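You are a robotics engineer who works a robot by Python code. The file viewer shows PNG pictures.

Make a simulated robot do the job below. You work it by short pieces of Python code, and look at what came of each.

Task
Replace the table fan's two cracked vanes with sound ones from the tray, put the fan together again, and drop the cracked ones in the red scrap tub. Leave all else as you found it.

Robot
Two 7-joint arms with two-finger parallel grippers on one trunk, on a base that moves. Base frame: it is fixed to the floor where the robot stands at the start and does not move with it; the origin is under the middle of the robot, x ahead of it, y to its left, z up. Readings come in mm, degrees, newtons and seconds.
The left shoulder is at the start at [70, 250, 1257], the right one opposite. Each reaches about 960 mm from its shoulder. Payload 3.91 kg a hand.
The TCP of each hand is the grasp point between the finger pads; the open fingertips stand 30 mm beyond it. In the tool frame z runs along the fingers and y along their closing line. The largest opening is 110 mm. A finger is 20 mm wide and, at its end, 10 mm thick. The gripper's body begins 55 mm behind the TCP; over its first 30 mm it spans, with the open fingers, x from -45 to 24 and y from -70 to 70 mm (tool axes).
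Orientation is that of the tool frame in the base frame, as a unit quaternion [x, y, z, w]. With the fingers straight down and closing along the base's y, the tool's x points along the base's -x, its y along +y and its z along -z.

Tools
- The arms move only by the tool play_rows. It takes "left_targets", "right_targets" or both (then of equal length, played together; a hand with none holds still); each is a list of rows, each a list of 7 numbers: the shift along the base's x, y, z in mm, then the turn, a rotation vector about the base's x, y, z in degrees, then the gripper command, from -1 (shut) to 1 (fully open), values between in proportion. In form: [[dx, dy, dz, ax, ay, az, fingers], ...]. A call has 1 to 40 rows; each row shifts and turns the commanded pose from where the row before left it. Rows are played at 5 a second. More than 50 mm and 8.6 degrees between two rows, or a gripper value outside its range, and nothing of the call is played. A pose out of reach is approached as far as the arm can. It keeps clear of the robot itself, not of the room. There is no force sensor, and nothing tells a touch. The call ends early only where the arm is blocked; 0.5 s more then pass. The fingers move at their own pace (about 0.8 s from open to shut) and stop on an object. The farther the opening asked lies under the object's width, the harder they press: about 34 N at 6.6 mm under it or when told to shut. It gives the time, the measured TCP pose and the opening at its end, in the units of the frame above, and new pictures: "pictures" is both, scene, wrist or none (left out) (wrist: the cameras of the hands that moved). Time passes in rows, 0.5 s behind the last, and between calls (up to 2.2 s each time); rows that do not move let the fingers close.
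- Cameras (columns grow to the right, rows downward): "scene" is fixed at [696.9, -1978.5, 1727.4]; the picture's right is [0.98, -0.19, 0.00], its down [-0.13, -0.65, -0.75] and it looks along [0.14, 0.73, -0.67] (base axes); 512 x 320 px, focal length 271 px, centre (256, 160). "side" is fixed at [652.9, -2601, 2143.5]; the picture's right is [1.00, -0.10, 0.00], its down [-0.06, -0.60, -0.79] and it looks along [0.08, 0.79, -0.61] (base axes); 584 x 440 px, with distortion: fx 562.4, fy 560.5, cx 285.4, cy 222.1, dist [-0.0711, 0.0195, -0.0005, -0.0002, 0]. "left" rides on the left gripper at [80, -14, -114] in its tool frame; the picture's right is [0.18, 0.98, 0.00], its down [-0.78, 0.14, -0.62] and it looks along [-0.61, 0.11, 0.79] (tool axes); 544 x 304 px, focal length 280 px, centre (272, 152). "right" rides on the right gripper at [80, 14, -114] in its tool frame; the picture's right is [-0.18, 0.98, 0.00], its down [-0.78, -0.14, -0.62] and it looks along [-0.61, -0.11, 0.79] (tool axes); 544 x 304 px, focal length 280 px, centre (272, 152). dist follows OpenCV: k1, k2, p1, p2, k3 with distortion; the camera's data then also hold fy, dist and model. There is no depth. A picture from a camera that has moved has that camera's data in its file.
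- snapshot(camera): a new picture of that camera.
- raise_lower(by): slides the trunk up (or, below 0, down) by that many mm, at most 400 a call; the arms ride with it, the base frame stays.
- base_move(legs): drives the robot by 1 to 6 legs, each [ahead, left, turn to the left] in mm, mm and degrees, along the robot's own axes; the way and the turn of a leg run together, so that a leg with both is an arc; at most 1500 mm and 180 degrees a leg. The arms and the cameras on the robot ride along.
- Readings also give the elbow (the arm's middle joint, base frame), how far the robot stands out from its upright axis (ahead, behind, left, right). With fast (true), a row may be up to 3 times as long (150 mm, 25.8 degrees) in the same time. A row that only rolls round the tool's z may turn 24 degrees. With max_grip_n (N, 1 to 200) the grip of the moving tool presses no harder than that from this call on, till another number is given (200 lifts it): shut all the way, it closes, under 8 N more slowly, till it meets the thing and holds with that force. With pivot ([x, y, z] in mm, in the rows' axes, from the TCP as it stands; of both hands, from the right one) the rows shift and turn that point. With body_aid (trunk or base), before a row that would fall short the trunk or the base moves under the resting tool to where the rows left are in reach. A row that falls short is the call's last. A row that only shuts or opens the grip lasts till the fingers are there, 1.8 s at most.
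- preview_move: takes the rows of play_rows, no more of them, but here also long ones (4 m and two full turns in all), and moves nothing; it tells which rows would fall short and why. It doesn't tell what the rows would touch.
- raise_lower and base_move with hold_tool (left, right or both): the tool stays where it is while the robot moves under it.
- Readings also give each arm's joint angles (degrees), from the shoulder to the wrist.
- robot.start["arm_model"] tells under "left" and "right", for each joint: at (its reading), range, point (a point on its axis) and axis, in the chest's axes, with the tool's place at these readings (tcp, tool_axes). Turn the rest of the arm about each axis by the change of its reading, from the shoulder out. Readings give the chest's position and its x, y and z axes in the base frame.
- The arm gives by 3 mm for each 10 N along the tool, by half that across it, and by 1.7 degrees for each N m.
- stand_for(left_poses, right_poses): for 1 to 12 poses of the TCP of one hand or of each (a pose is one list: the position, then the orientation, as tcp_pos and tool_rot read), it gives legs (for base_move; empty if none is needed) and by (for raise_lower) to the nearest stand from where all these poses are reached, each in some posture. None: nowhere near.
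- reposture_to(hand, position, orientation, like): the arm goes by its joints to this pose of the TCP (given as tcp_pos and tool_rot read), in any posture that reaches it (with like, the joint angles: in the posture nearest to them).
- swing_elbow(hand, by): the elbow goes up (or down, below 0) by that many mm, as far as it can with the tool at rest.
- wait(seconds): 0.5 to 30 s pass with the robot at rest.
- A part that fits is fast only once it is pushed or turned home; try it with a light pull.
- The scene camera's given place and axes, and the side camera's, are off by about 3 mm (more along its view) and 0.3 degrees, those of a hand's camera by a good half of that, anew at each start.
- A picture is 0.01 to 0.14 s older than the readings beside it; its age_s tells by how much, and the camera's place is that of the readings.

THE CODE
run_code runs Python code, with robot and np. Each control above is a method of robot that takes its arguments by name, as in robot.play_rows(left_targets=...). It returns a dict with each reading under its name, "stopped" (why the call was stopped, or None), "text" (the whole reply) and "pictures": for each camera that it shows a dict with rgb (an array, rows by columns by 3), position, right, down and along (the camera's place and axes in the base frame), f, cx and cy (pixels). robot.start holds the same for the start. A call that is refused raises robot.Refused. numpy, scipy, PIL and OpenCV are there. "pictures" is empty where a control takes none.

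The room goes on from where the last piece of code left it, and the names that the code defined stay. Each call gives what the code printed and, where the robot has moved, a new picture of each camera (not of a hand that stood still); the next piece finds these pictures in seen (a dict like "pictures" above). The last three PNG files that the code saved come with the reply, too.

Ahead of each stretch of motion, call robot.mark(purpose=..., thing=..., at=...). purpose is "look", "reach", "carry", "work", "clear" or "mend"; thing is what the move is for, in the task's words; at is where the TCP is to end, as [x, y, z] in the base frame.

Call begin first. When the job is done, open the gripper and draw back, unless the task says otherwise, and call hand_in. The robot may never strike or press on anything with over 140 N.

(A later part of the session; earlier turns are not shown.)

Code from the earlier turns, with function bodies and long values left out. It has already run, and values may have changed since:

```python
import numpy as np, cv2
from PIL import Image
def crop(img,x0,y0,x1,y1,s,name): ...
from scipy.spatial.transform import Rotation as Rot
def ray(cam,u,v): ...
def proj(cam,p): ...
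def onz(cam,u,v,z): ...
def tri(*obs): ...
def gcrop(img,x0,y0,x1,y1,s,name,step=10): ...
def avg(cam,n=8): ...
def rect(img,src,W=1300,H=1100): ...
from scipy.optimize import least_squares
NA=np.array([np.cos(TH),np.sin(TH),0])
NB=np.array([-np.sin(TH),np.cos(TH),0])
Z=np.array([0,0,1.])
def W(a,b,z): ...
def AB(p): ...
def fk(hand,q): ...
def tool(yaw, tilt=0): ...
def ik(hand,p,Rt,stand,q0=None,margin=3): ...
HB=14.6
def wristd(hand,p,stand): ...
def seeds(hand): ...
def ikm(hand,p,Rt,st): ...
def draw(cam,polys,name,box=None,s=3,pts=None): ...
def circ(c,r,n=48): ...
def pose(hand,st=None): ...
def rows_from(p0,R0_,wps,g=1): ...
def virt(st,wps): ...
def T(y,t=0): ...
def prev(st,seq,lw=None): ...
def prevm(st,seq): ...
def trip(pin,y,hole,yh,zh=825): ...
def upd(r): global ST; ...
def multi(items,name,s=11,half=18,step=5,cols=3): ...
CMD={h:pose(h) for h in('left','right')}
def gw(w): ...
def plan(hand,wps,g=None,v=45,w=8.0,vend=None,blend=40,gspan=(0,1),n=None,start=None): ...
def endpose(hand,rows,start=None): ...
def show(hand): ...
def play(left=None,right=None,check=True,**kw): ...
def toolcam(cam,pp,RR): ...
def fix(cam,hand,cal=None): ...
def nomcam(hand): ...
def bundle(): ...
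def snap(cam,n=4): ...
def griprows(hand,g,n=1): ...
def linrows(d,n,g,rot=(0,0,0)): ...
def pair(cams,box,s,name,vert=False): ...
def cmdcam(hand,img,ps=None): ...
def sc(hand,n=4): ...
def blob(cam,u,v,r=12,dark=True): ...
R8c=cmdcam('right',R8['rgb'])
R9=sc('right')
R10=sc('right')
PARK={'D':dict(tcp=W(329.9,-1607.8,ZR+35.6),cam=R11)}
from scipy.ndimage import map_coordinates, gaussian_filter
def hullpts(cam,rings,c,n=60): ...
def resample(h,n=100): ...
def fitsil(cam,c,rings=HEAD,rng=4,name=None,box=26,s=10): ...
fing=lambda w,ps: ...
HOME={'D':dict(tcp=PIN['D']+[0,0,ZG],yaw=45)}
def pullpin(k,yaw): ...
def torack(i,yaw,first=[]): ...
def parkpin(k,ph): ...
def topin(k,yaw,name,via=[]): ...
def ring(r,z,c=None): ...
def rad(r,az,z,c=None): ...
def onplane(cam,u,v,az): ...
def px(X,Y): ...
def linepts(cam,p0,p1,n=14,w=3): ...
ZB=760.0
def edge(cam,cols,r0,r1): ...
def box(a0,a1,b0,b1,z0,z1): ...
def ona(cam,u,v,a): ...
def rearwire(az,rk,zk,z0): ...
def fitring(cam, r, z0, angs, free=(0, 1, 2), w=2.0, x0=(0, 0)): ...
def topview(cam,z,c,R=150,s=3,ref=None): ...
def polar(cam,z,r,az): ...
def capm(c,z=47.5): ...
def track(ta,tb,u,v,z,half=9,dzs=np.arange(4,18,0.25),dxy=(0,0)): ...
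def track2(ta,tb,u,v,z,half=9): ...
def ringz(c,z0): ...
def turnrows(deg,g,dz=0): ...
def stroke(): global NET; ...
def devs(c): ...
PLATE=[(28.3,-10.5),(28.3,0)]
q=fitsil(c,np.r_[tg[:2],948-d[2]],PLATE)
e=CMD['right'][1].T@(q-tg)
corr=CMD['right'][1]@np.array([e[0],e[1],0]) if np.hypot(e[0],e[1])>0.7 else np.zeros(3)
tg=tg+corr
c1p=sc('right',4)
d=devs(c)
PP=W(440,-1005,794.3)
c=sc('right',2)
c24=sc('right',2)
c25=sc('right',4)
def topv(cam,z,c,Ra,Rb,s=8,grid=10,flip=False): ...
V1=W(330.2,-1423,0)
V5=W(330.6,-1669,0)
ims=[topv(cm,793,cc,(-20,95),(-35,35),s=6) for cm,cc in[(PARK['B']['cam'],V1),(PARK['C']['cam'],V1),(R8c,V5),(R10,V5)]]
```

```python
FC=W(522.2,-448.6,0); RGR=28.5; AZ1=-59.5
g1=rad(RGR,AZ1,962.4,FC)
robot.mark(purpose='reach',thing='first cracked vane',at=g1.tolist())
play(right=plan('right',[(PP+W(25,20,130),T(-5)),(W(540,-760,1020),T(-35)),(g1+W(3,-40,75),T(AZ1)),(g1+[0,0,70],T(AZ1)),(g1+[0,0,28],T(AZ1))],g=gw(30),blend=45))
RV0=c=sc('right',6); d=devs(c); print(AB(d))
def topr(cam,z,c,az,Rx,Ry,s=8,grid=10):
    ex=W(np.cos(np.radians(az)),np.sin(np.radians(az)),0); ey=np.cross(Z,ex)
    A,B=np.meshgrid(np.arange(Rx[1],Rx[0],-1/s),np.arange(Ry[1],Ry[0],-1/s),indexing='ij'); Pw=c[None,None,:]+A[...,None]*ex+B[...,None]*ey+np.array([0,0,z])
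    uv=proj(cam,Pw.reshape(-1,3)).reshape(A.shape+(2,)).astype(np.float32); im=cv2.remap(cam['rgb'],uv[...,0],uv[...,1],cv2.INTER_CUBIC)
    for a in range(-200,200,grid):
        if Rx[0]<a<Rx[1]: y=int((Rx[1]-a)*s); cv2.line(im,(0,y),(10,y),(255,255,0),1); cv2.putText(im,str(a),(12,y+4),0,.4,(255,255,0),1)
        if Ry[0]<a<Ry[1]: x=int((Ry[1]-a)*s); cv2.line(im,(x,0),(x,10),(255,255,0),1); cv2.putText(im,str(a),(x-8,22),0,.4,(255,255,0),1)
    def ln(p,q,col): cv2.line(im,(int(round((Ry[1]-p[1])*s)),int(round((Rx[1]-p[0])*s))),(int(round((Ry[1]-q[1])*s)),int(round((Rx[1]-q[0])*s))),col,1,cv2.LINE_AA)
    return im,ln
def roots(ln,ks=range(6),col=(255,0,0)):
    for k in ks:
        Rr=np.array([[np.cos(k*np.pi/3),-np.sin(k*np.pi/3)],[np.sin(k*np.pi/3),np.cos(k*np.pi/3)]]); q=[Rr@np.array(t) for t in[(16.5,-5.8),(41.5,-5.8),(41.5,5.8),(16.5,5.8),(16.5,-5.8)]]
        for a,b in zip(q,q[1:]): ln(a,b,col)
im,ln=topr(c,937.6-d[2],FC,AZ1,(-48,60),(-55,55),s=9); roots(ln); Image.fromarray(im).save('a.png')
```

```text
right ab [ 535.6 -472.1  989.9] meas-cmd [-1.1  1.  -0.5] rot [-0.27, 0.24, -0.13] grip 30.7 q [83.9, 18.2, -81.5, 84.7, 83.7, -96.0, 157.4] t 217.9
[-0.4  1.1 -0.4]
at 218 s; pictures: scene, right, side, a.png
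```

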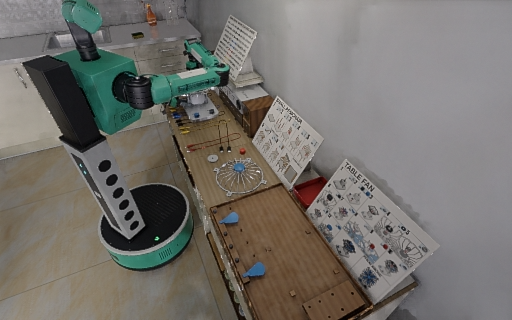

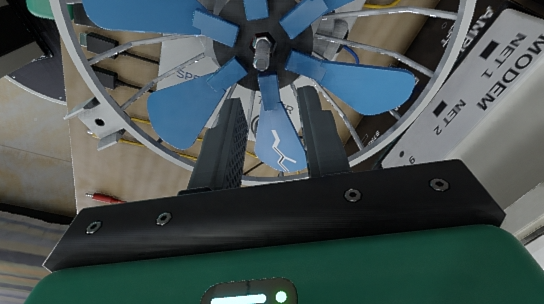

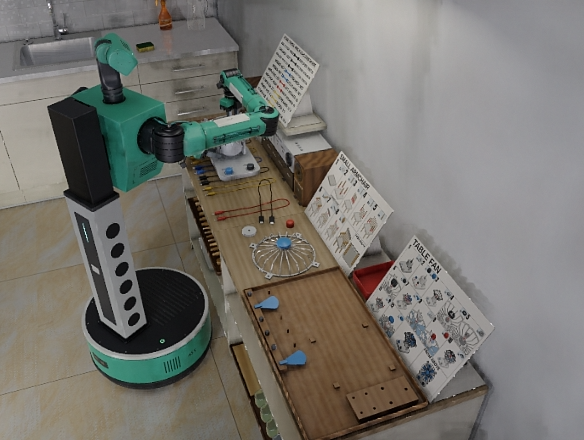

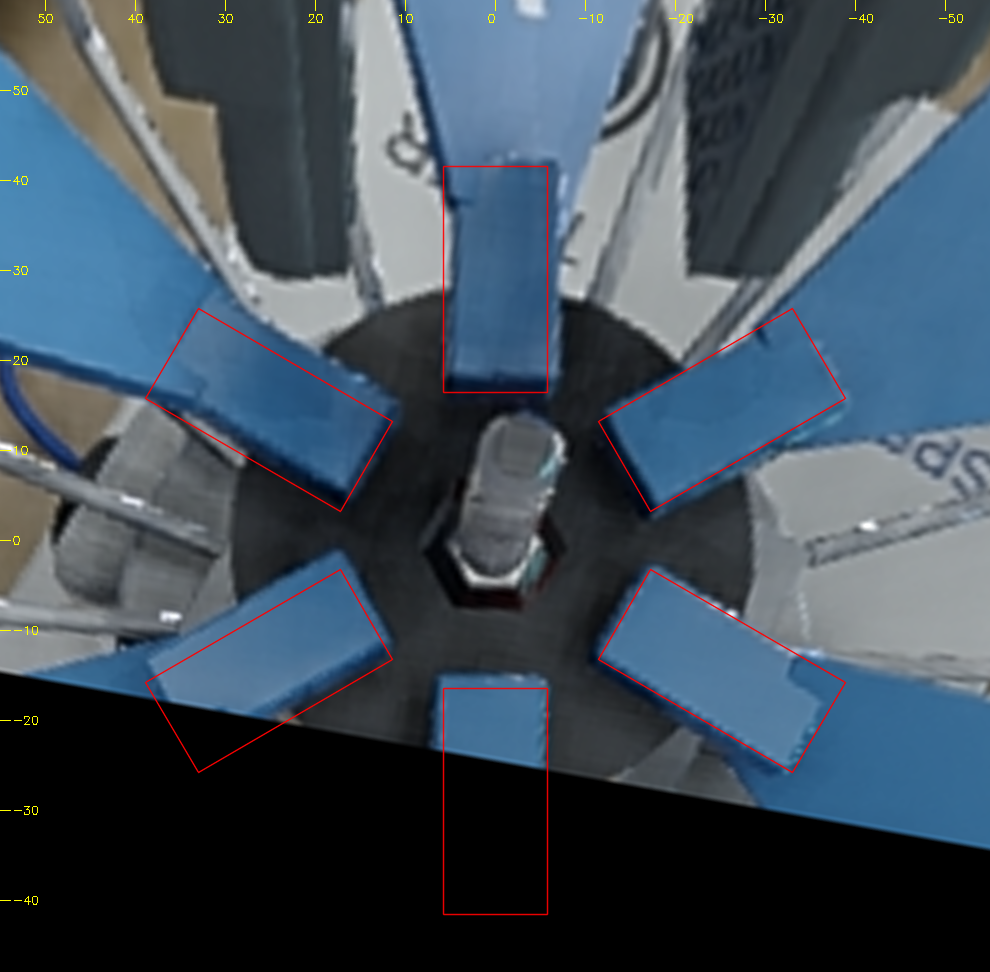

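```python
from scipy.optimize import minimize
def frame(az): ex=W(np.cos(np.radians(az)),np.sin(np.radians(az)),0); return ex,np.cross(Z,ex)
def rootpts(p,az,zt,x0=0,x1=25,hw=5.9,th=6.5):
    ex,ey=frame(az); return np.array([np.r_[p[:2],0]+x*ex+y*ey+z*Z for x in(x0,x1) for y in(-hw,hw) for z in(zt,zt-th)])
def rootedges(cam,p,az,zt,xs=(0,18)):
    """sub-pixel fit of one root (p: middle of its inner end) from the silhouette of its two sides and inner end"""
    img=gaussian_filter(cam['rgb'].astype(float),(0.5,0.5,0)); bl=(img[...,2]-img[...,0])/(img.sum(2)+40)
    x=np.zeros(3); ex0,ey0=frame(az); o=cam['position']
    def samples(x):
        ex,ey=frame(az+x[2]); q=np.r_[p[:2],0]+x[0]*ex0+x[1]*ey0; S_=[];N_=[]
        for sgn in(-1,1):
            facing=((o-q)@ey)*sgn>5.9; z=zt-6.5 if facing else zt
            for t in np.linspace(xs[0]+2,xs[1],12): S_.append(q+t*ex+sgn*5.9*ey+z*Z); N_.append(sgn*ey)
        facing=((o-q)@ex)<0; z=zt-6.5 if facing else zt
        for t in np.linspace(-4,4,8): S_.append(q+t*ey+z*Z); N_.append(-ex)
        return np.array(S_),np.array(N_)
    for it in range(4):
        S_,N_=samples(x); s=np.linspace(-2.2,2.2,45) if it<2 else np.linspace(-1,1,41); off=[]
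        for a,n_ in zip(S_,N_):
            v=map_coordinates(bl,proj(cam,a+s[:,None]*n_)[:,::-1].T,order=3); off.append(s[np.argmin(np.gradient(v))])
        E=S_+np.array(off)[:,None]*N_
        r_=least_squares(lambda y:((samples(y)[0]-E)*N_).sum(1),x,loss='soft_l1',f_scale=0.2); x=r_.x
    return np.r_[p[:2],0]+x[0]*ex0+x[1]*ey0,az+x[2],float(np.std(r_.fun))
zt=937.6-d[2]; res={}
for k in(0,1,-1,2,-2):
    a0=AZ1-1.5+60*k; q,a,e=rootedges(c,rad(17,a0,0,FC+frame(AZ1)[0]*1.2),a0,zt); res[k]=(q,a); print(k,AB(q),round(a-60*k,1),round(e,2),'centre',AB(q-17*frame(a)[0]))
im,ln=topr(c,zt,FC,AZ1,(-30,60),(-45,45),s=11)
def drawroot(ln,q,a,c0,az0,col=(255,0,0)):
    ex,ey=frame(az0); P_=rootpts(q,a,0)[[0,2,6,4,0]]-c0; t=np.stack([P_@ex,P_@ey],1)
    for u,v in zip(t,t[1:]): ln(u,v,col)
for q,a in res.values(): drawroot(ln,q,a,FC,AZ1)
Image.fromarray(im).save('a.png')
```

```text
0 [ 531.8 -465.5    0. ] -63.1 0.34 centre [ 524.1 -450.3    0. ]
1 [ 539.5 -451.3    0. ] -58.1 0.51 centre [ 522.5 -451.9    0. ]
-1 [ 513.3 -464.8    0. ] -61.3 0.52 centre [ 522.2 -450.3    0. ]
2 [ 531.5 -436.9    0. ] -60.3 0.39 centre [ 522.9 -451.6    0. ]
-2 [ 507.2 -450.1    0. ] -64.9 0.39 centre [ 524.2 -451.6    0. ]
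at 218 s; pictures: a.png
```

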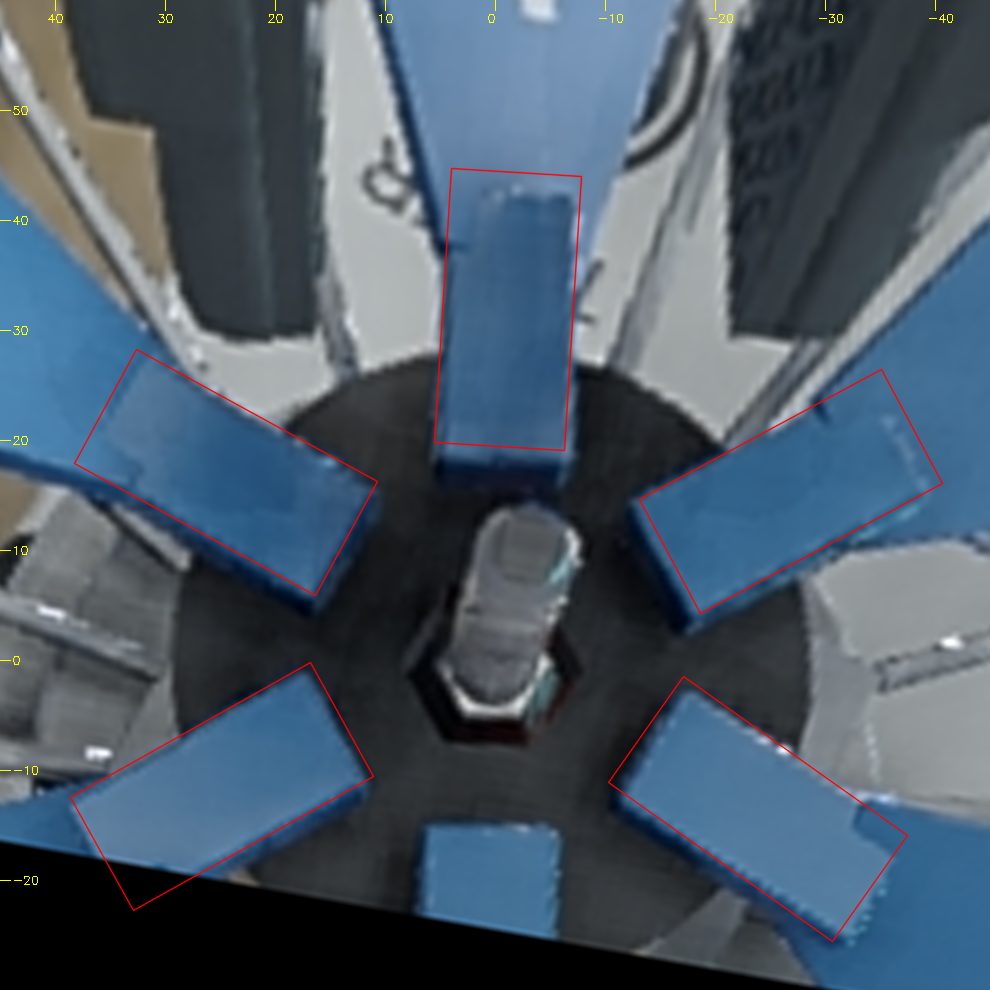

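```python
ex,ey=frame(AZ1); g1=FC+29.8*ex-0.9*ey+[0,0,962.4]; AZ1=-60.5
play(right=plan('right',[(g1+[0,0,8.5],T(AZ1))],g=gw(17),v=10))
RV1=c=sc('right',6); d=devs(c); print(AB(d))
def gripview(c,zt,name,w,Rx=(-32,25),Ry=(-35,35),s=13):
    p,Rm=c['pose']; az=np.degrees(np.arctan2(-Rm[1,0],-Rm[0,0]))-HB
    im,ln=topr(c,zt,np.r_[p[:2],0],az,Rx,Ry,s=s,grid=5)
    for sg in(-1,1):
        q=[(-10,sg*(w/2+1)),(10,sg*(w/2+1)),(10,sg*(w/2+11)),(-10,sg*(w/2+11)),(-10,sg*(w/2+1))]
        for a,b in zip(q,q[1:]): ln(a,b,(255,255,0))
    q=[(-12,-5.9),(12.3,-5.9),(12.3,5.9),(-12,5.9),(-12,-5.9)]
    for a,b in zip(q,q[1:]): ln(a,b,(255,0,0))
    Image.fromarray(im).save(name)
gripview(c,937.6-d[2],'a.png',17)
```

```text
right ab [ 535.7 -474.9  970.2] meas-cmd [-0.9 -0.1 -0.7] rot [-0.06, 0.15, -0.0] grip 17.6 q [82.2, 18.6, -82.1, 85.1, 82.1, -94.5, 158.3] t 219.0
[-0.3  0.1 -0.7]
at 219 s; pictures: scene, right, side, a.png
```

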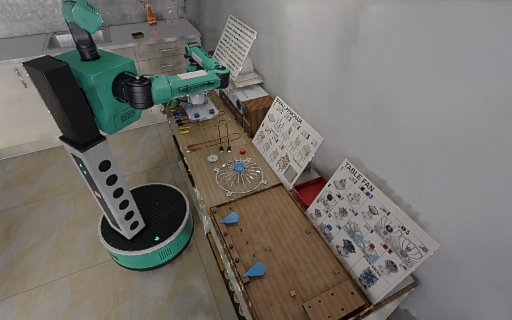

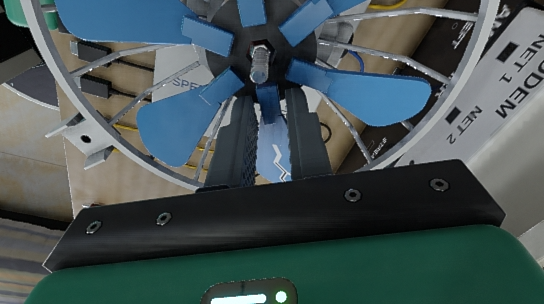

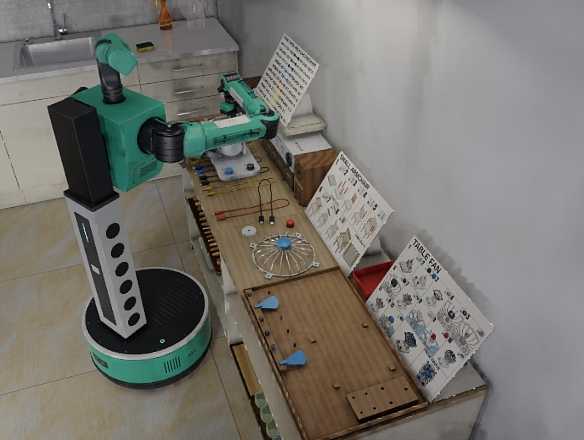

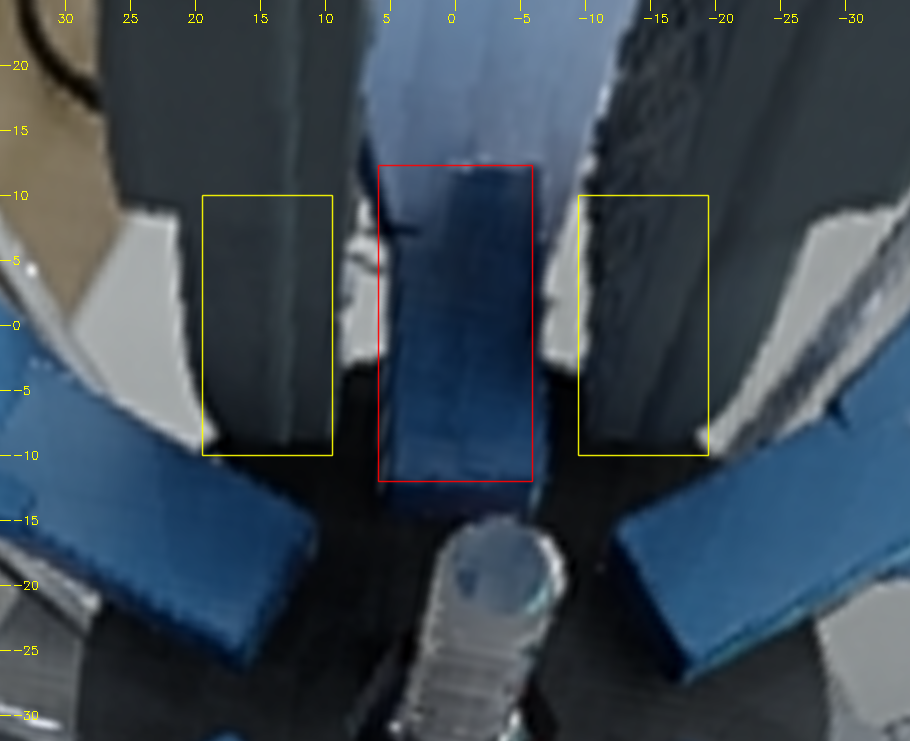

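```python
ex,ey=frame(AZ1); g1=g1+0.5*ex-0.6*ey+[0,0,0.3]
play(right=plan('right',[(g1+[0,0,7],T(AZ1)),(g1,T(AZ1))],v=5,blend=1))
c=sc('right',2); d=devs(c); print(AB(d))
if d[2]<1.8:
    play(right=griprows('right',-1))
    RV2=sc('right',4); HOME['v1']=dict(tcp=g1.copy(),az=AZ1,cam=RV2,meas=pose('right')[0])
    robot.mark(purpose='work',thing='first cracked vane (pull it out)',at=(g1+[0,0,35]).tolist())
    play(right=linrows([0,0,8],4,-1))
    c=sc('right',4); print(AB(devs(c)))
    pair([RV2,c],(200,20,340,180),4,'a.png')
```

```text
right ab [ 535.2 -475.7  965. ] meas-cmd [-1.1 -0.2  2.3] rot [0.19, 0.17, -0.0] grip 17.6 q [81.7, 18.8, -82.2, 85.3, 81.6, -94.1, 158.3] t 220.0
[ 0.8 -0.7  1.6]
right ab [ 535.3 -475.8  965.1] meas-cmd [-0.9 -0.3  2.4] rot [0.09, 0.21, 0.1] grip 12.9 q [81.7, 18.8, -82.2, 85.1, 81.7, -94.1, 158.0] t 220.6
right ab [ 534.8 -474.6  969.4] meas-cmd [-1.4  0.8 -1.3] rot [-0.02, 0.26, 0.1] grip 12.4 q [83.3, 18.8, -83.2, 85.4, 83.4, -93.8, 158.5] t 221.7
[-0.2 -0.3 -1.6]
at 222 s; pictures: scene, right, side, a.png
```

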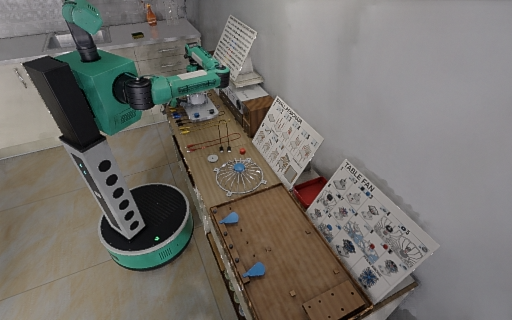

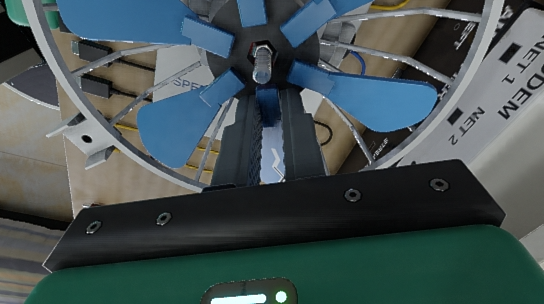

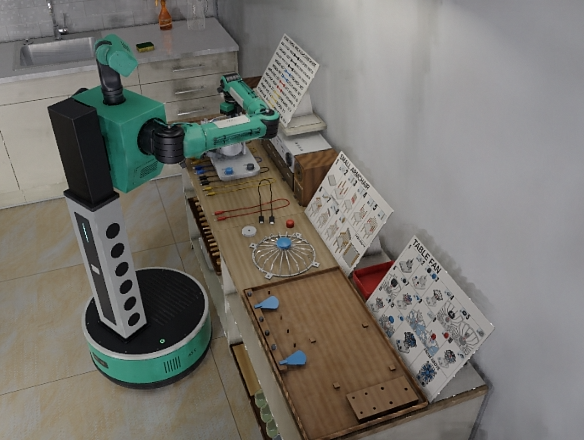

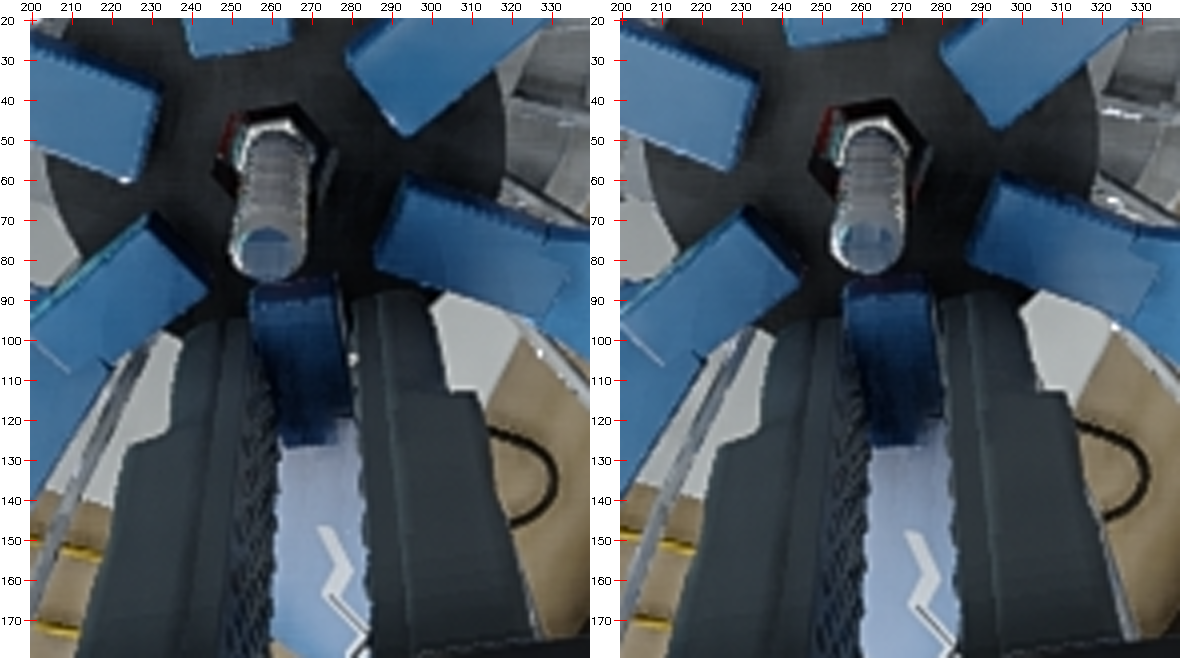

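```python
play(right=linrows([0,0,10],2,-1)+linrows([0,0,22],2,-1))
RV3=c=sc('right',6); print(AB(devs(c))); HOME['v1']['cam_up']=c
gcrop(c,200,10,340,180,6,'a.png')
```

```text
right ab [ 536.1 -474.  1002.3] meas-cmd [-0.2  1.4 -0.4] rot [0.19, 0.17, -0.0] grip 12.3 q [85.5, 18.7, -81.4, 85.4, 85.0, -96.5, 158.8] t 222.9
[ 0.3  0.8 -0.7]
at 223 s; pictures: scene, right, side, a.png
```

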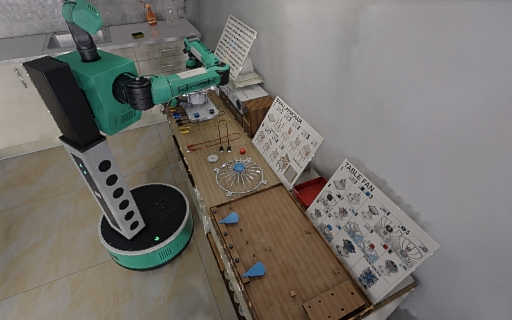

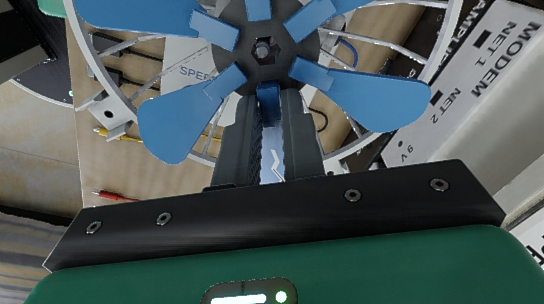

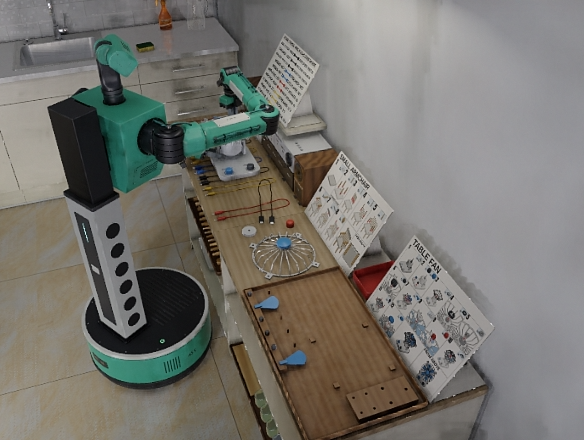

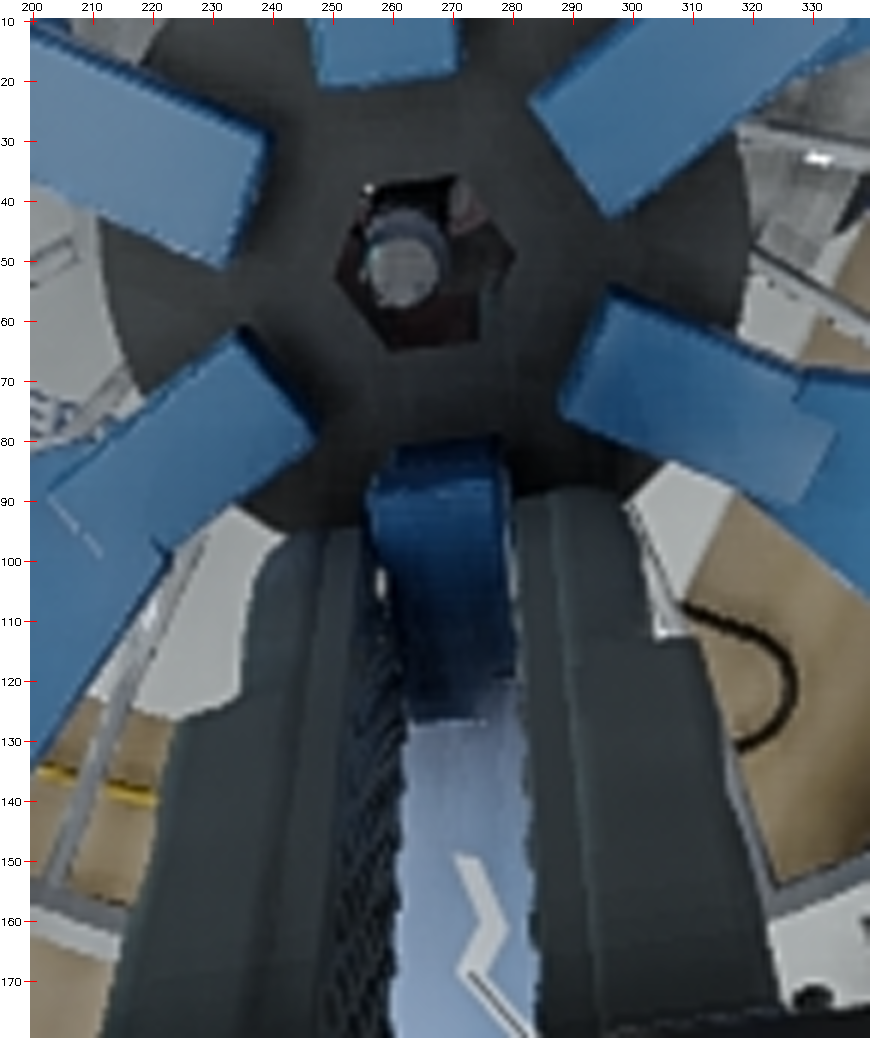

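```python
gcrop(RV2,195,10,345,115,8,'a.png',5); gcrop(RV3,195,10,345,115,8,'b.png',5)
Lh4=sc('left',2); Dn=avg('side',6); gcrop(Dn,195,95,275,165,12,'c.png',5)
```

```text
at 223 s; pictures: a.png, b.png, c.png
```

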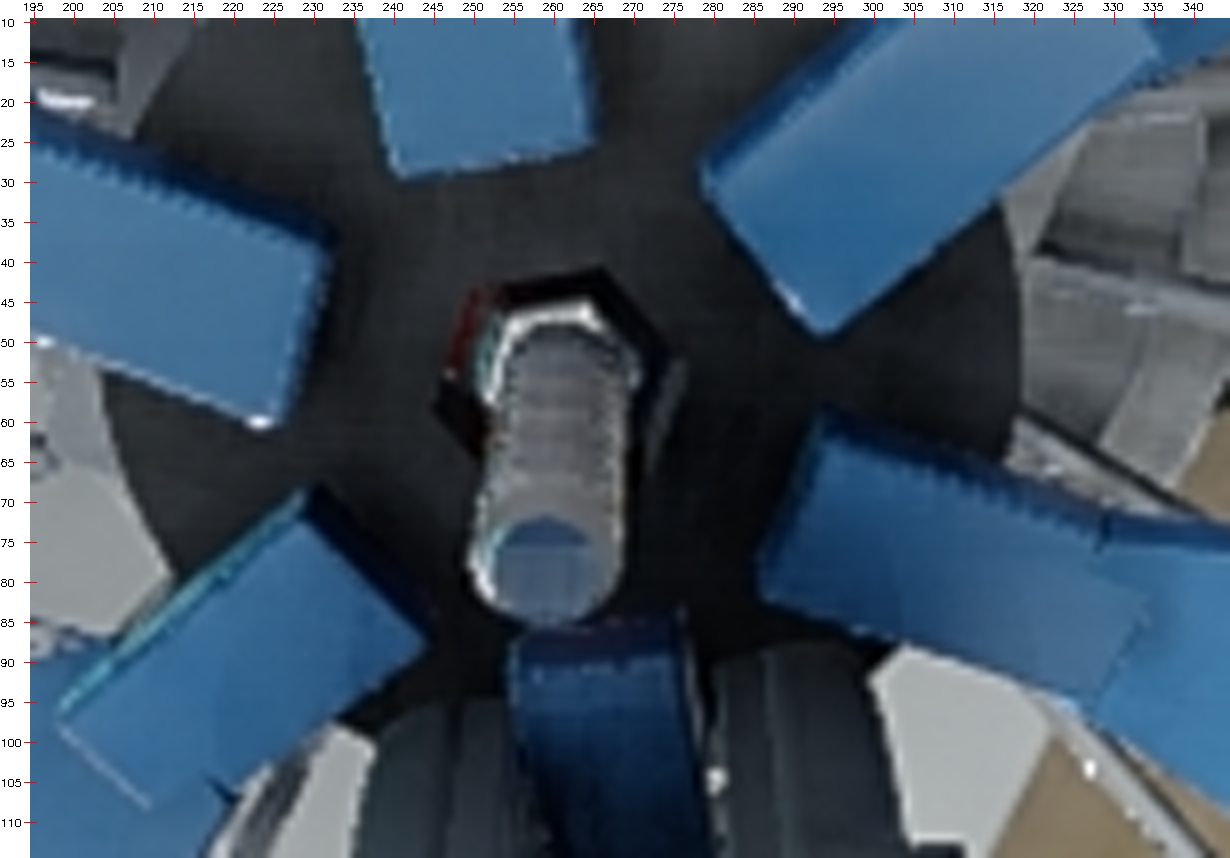

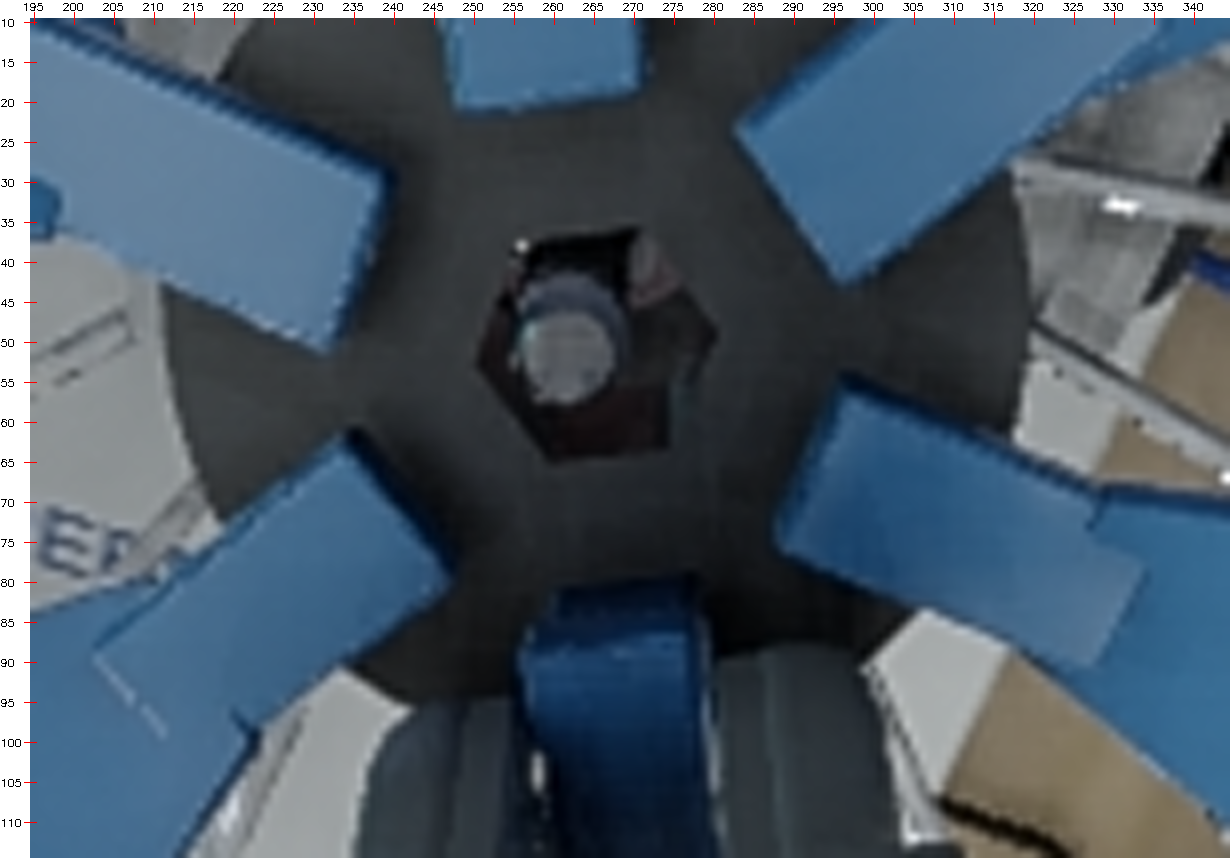

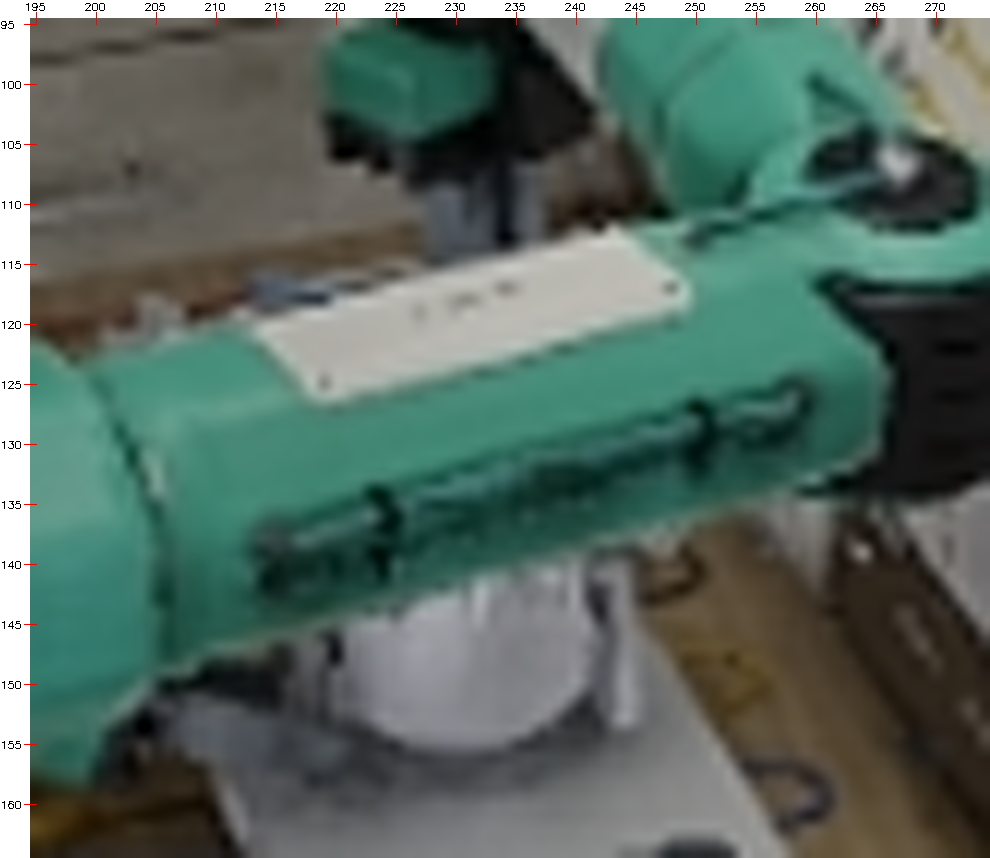

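```python
A2=[(241,29.7),(265,26.3),(229.5,39.5),(225,61),(279,30.5),(294,49.5),(228.5,73),(242.5,90),(198.5,98),(209.5,108),(294.5,63.5),(287,82.5),(335,82),(328,95)]
A3=[(248.3,21.2),(271,18.7),(237.8,30),(232,51.5),(283,23.5),(296.3,42.5),(233.5,63.5),(246,80),(202.7,89),(211.5,99),(296.5,58),(289,76),(333.5,78.5),(327,90.5)]
def actual(c,meas):
    return cmdcam('right',c['rgb'],(meas,c['pose'][1]))
w2=actual(RV2,RV2['pose'][0]+W(0,-0.4,2.0)); w3=actual(RV3,RV3['pose'][0]+W(0.3,0.8,-0.7))
X=np.array([onz(w2,u,v,939) for u,v in A2]); cen=X[[0,1,2,3,4,5,6,7,10,11]]; 
def cf(p): return np.linalg.norm(cen[:,:2]-p[:2],axis=1)-p[2]
cc=least_squares(cf,[*FC[:2],17]).x; hc=np.r_[cc[:2],939]; print('hub centre',AB(hc),'r',cc[2])
def f(x): return (proj(w3,(X-hc)@Rot.from_rotvec(x[3:]).as_matrix().T+hc+x[:3])-A3).ravel()
s=least_squares(f,[0,0,28,0,0,0]); print('shift',AB(s.x[:3]),'rot(a,b,z)',AB(np.degrees(s.x[3:])),'rms',np.std(s.fun))
ex,ey=frame(AZ1); print('shift radial,lateral',s.x[:3]@ex,s.x[:3]@ey,'rot about radial,lateral',np.degrees(s.x[3:])@ex,np.degrees(s.x[3:])@ey)
tip,e=tri((w2,258.7,78),(w3,261.8,51.7)); print('shaft tip',AB(tip),e)
print(AB(onz(w2,258.7,78,965)),AB(onz(w3,261.8,51.7,965)))
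ax=Rot.from_rotvec(s.x[3:]).apply([0,0,1]); top=hc+s.x[:3]
for dz in(6.5,18,28): print('bore',dz,AB(top-ax*dz))
```

```text
hub centre [ 521.8 -450.9  939. ] r 17.793953463906202
shift [ 2.1  1.9 25.2] rot(a,b,z) [-12.2  -4.1  -2.9] rms 0.5516926595341837
shift radial,lateral -0.6029586250540169 2.7053704744192046 rot about radial,lateral -2.4207449103314795 -12.622770381739931
shaft tip [ 521.8 -448.5  964. ] [0.5, 0.5]
[ 521.2 -448.1  965. ] [ 522.1 -448.1  965. ]
bore 6.5 [ 524.2 -450.5  957.8]
bore 18 [ 525.  -452.9  946.6]
bore 28 [ 525.7 -455.   936.9]
at 223 s; pictures: none, as the robot has not moved
```

```python
robot.mark(purpose='mend',thing='hub (set it back on its shaft)',at=g1.tolist())
play(right=linrows(-0.7*ey+[0,0,-16],8,-1))
Ra_=sc('right',4); print(AB(devs(Ra_)))
play(right=linrows([0,0,-9],6,-1))
Rb_=sc('right',4); print(AB(devs(Rb_)))
pair([Ra_,Rb_],(195,5,345,125),4,'a.png')
```

```text
right ab [ 534.2 -474.7  987.4] meas-cmd [-1.5  1.1  0.7] rot [0.19, 0.17, -0.0] grip 12.3 q [84.1, 18.8, -81.9, 85.6, 83.9, -95.4, 158.8] t 224.9
[-0.4  0.3  0. ]
right ab [ 534.9 -474.1  977.1] meas-cmd [-0.8  1.7 -0.6] rot [0.24, 0.27, -0.0] grip 12.3 q [83.4, 18.9, -82.2, 85.7, 83.2, -94.7, 158.7] t 226.5
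[-0.2  0.7 -0.2]
at 226 s; pictures: scene, right, side, a.png
```

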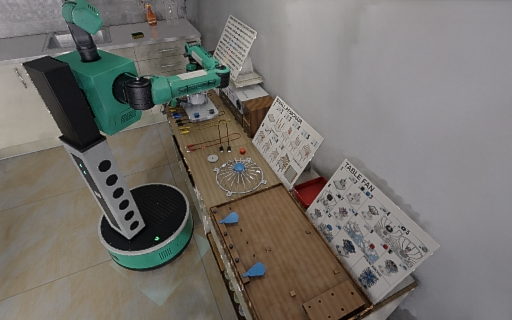

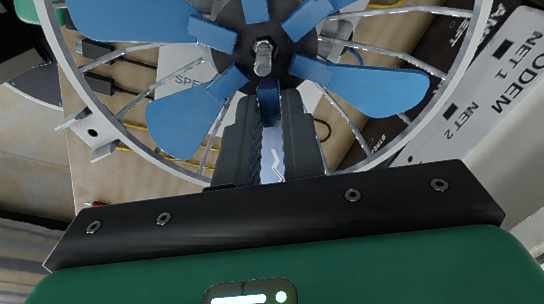

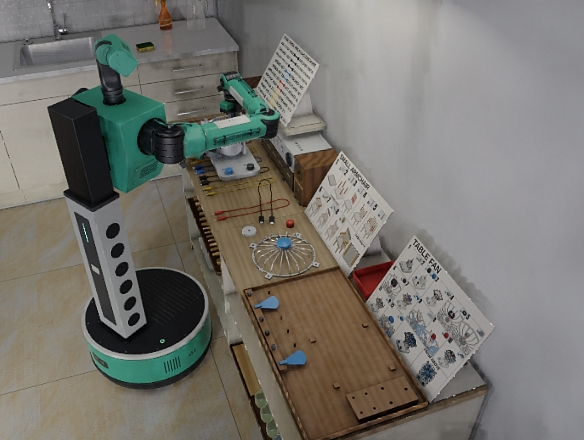

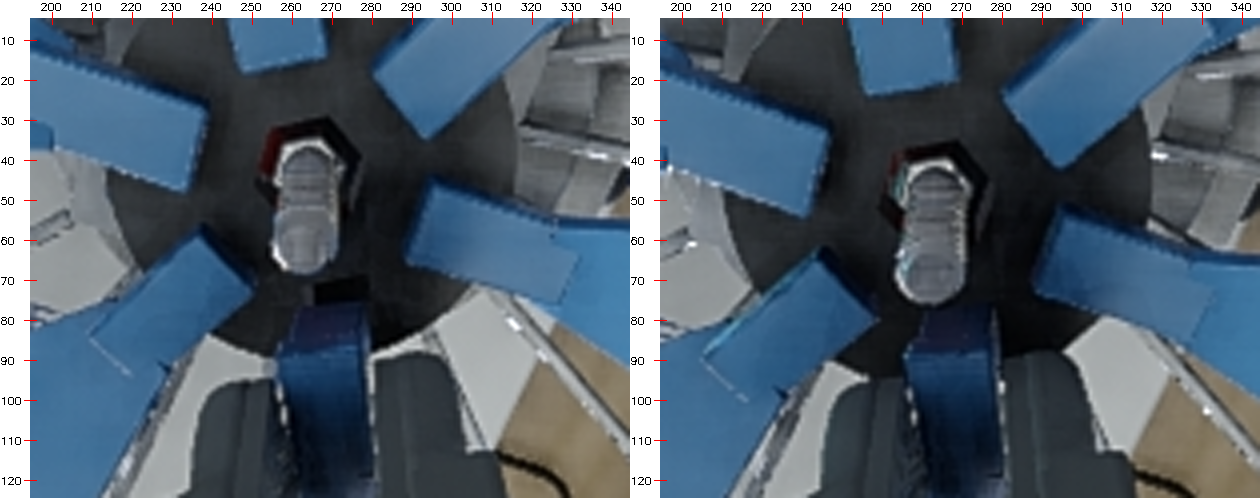

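```python
robot.mark(purpose='carry',thing='first cracked vane (set aside on the tray)',at=W(520,-1430,812).tolist())
play(right=linrows([0,0,6],3,-1)+linrows([0,0,22],2,-1))
RV4=c=sc('right',6); d=devs(c); print(AB(d)); HOME['v1']['cam_up']=c
w4=actual(c,c['pose'][0]+d)
X=np.array([onz(w2,u,v,940.5) for u,v in A2])
draw(w4,[[x] for x in X],'a.png',(195,0,345,125),8)
print('ring',ringz(c,73))
```

```text
right ab [ 534.7 -475.  1005.2] meas-cmd [-0.9  0.8 -0.5] rot [0.19, 0.17, -0.0] grip 12.3 q [86.2, 18.7, -81.7, 85.5, 85.7, -96.4, 158.9] t 227.8
[ 0.1  0.6 -0.2]
ring ([0.0, -1.7, 72.59], 1.8)
at 228 s; pictures: scene, right, side, a.png
```

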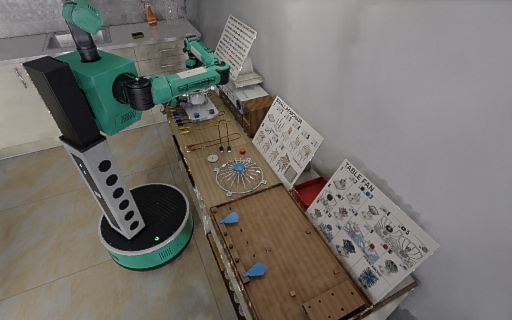

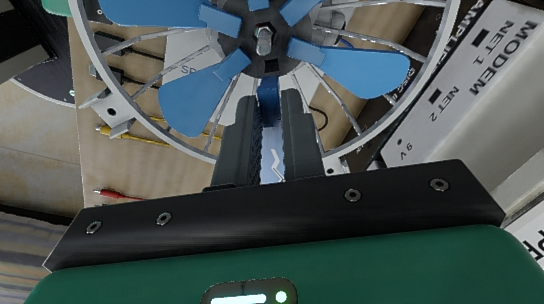

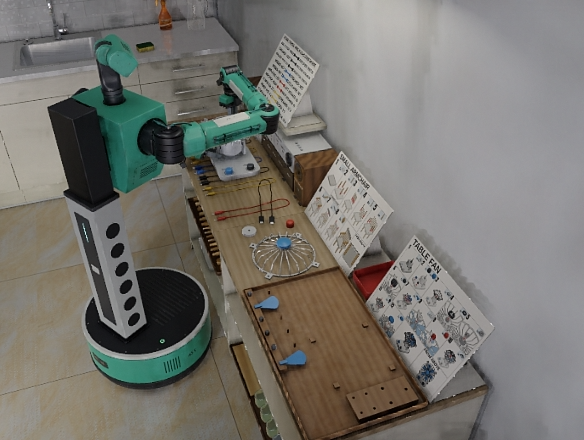

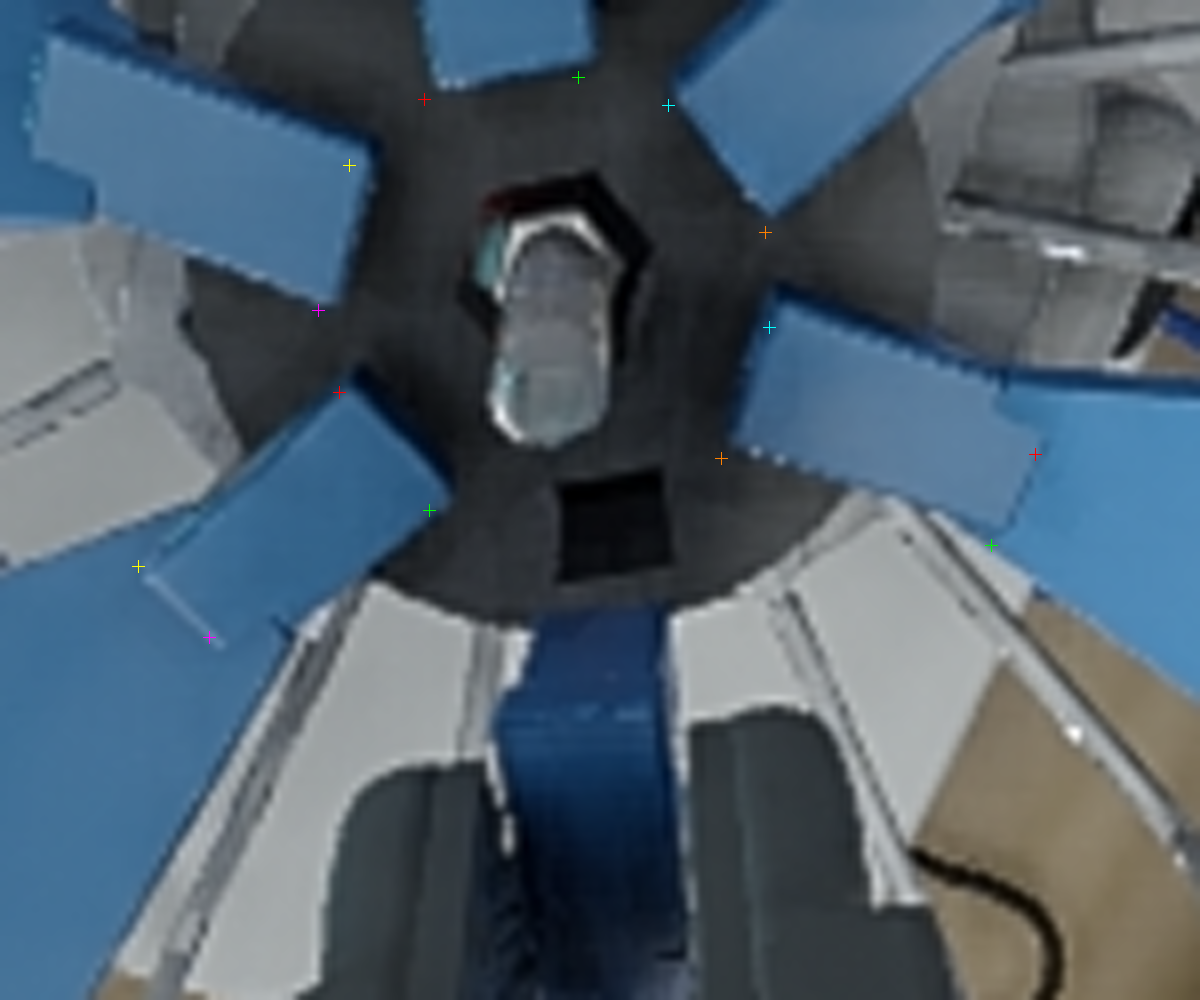

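```python
VP1=W(490,-1420,812)
play(right=plan('right',[(CMD['right'][0]+W(8,-50,25),T(-58)),(W(565,-780,1020),T(-40)),(W(560,-1100,960),T(-20)),(VP1+W(10,40,100),T(0)),(VP1+[0,0,60],T(0)),(VP1+[0,0,20],T(0))],blend=50,v=42))
c=sc('right',4); d=devs(c); print(AB(d)); RT0=c
Dn=avg('side',6); Sn=avg('scene',6)
multi([(R8c,352,120),(R9,360,142),(R10,366,160),(R8c,420,109),(R9,438,131),(R10,452,149)],'a.png',11,18,5,3)
```

```text
right ab [  488.4 -1420.2   833.6] meas-cmd [-1.6 -0.2  1.6] rot [-0.03, 0.23, -0.12] grip 12.3 q [81.8, 126.7, -113.0, 89.4, 96.0, -60.6, -7.6] t 234.2
[-0.7 -0.4  1. ]
at 234 s; pictures: scene, right, side, a.png
```

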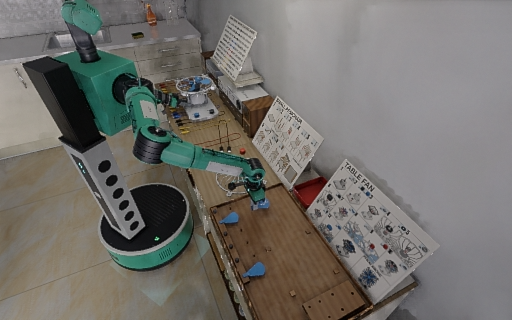

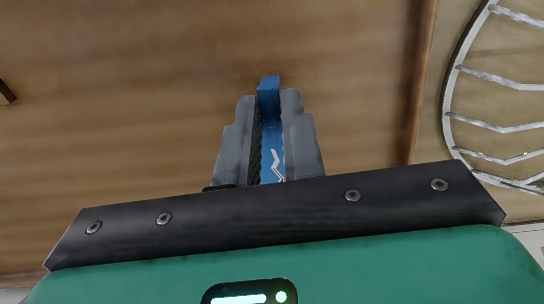

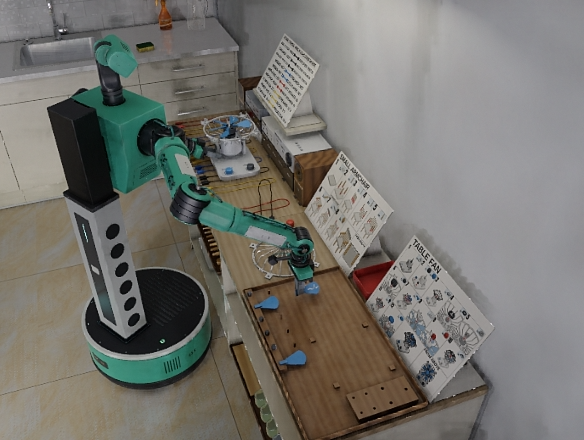

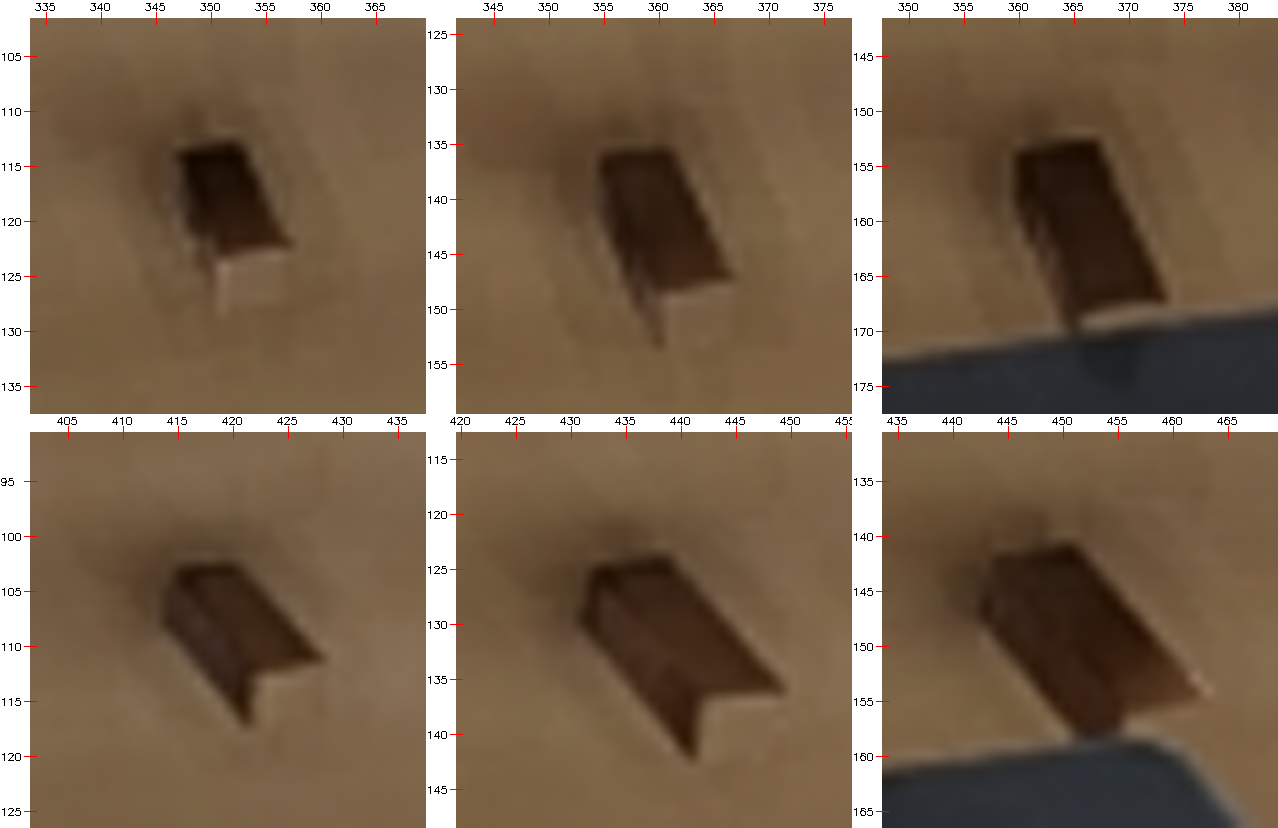

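```python
print('post base',AB(tri((R8c,352.8,112.7),(R9,361.3,135.2),(R10,367.3,152.5))[0]),AB(tri((R8c,420.5,102.3),(R9,439,123.7),(R10,451,140.5))[0]))
print('post top',AB(tri((R8c,357.5,122.2),(R9,366.7,147.3),(R10,373.6,167.3))[0]),AB(tri((R8c,428.3,111.2),(R9,449.7,136),(R10,462.8,154.5))[0]))
tc=cmdcam('right',RT0['rgb'],(np.zeros(3),np.eye(3)))
def tbox(x0,x1,hw,z0,z1,y0=0): return np.array([[x0,y0-hw,z0],[x0,y0+hw,z0],[x1,y0+hw,z0],[x1,y0-hw,z0],[x0,y0-hw,z0],[x0,y0-hw,z1],[x0,y0+hw,z1],[x0,y0+hw,z0]])
draw(tc,[tbox(12.5,-12,5.9,24.5,30.5,-0.3),tbox(12,3.5,4.4,30.5,44,-0.3)],'a.png',(245,65,295,135),14)
```

```text
post base [  395.2 -1543.9   767.6] [  397.3 -1480.7   764.1]
post top [  394.9 -1543.9   784.9] [  396.3 -1481.5   782.4]
at 234 s; pictures: a.png
```

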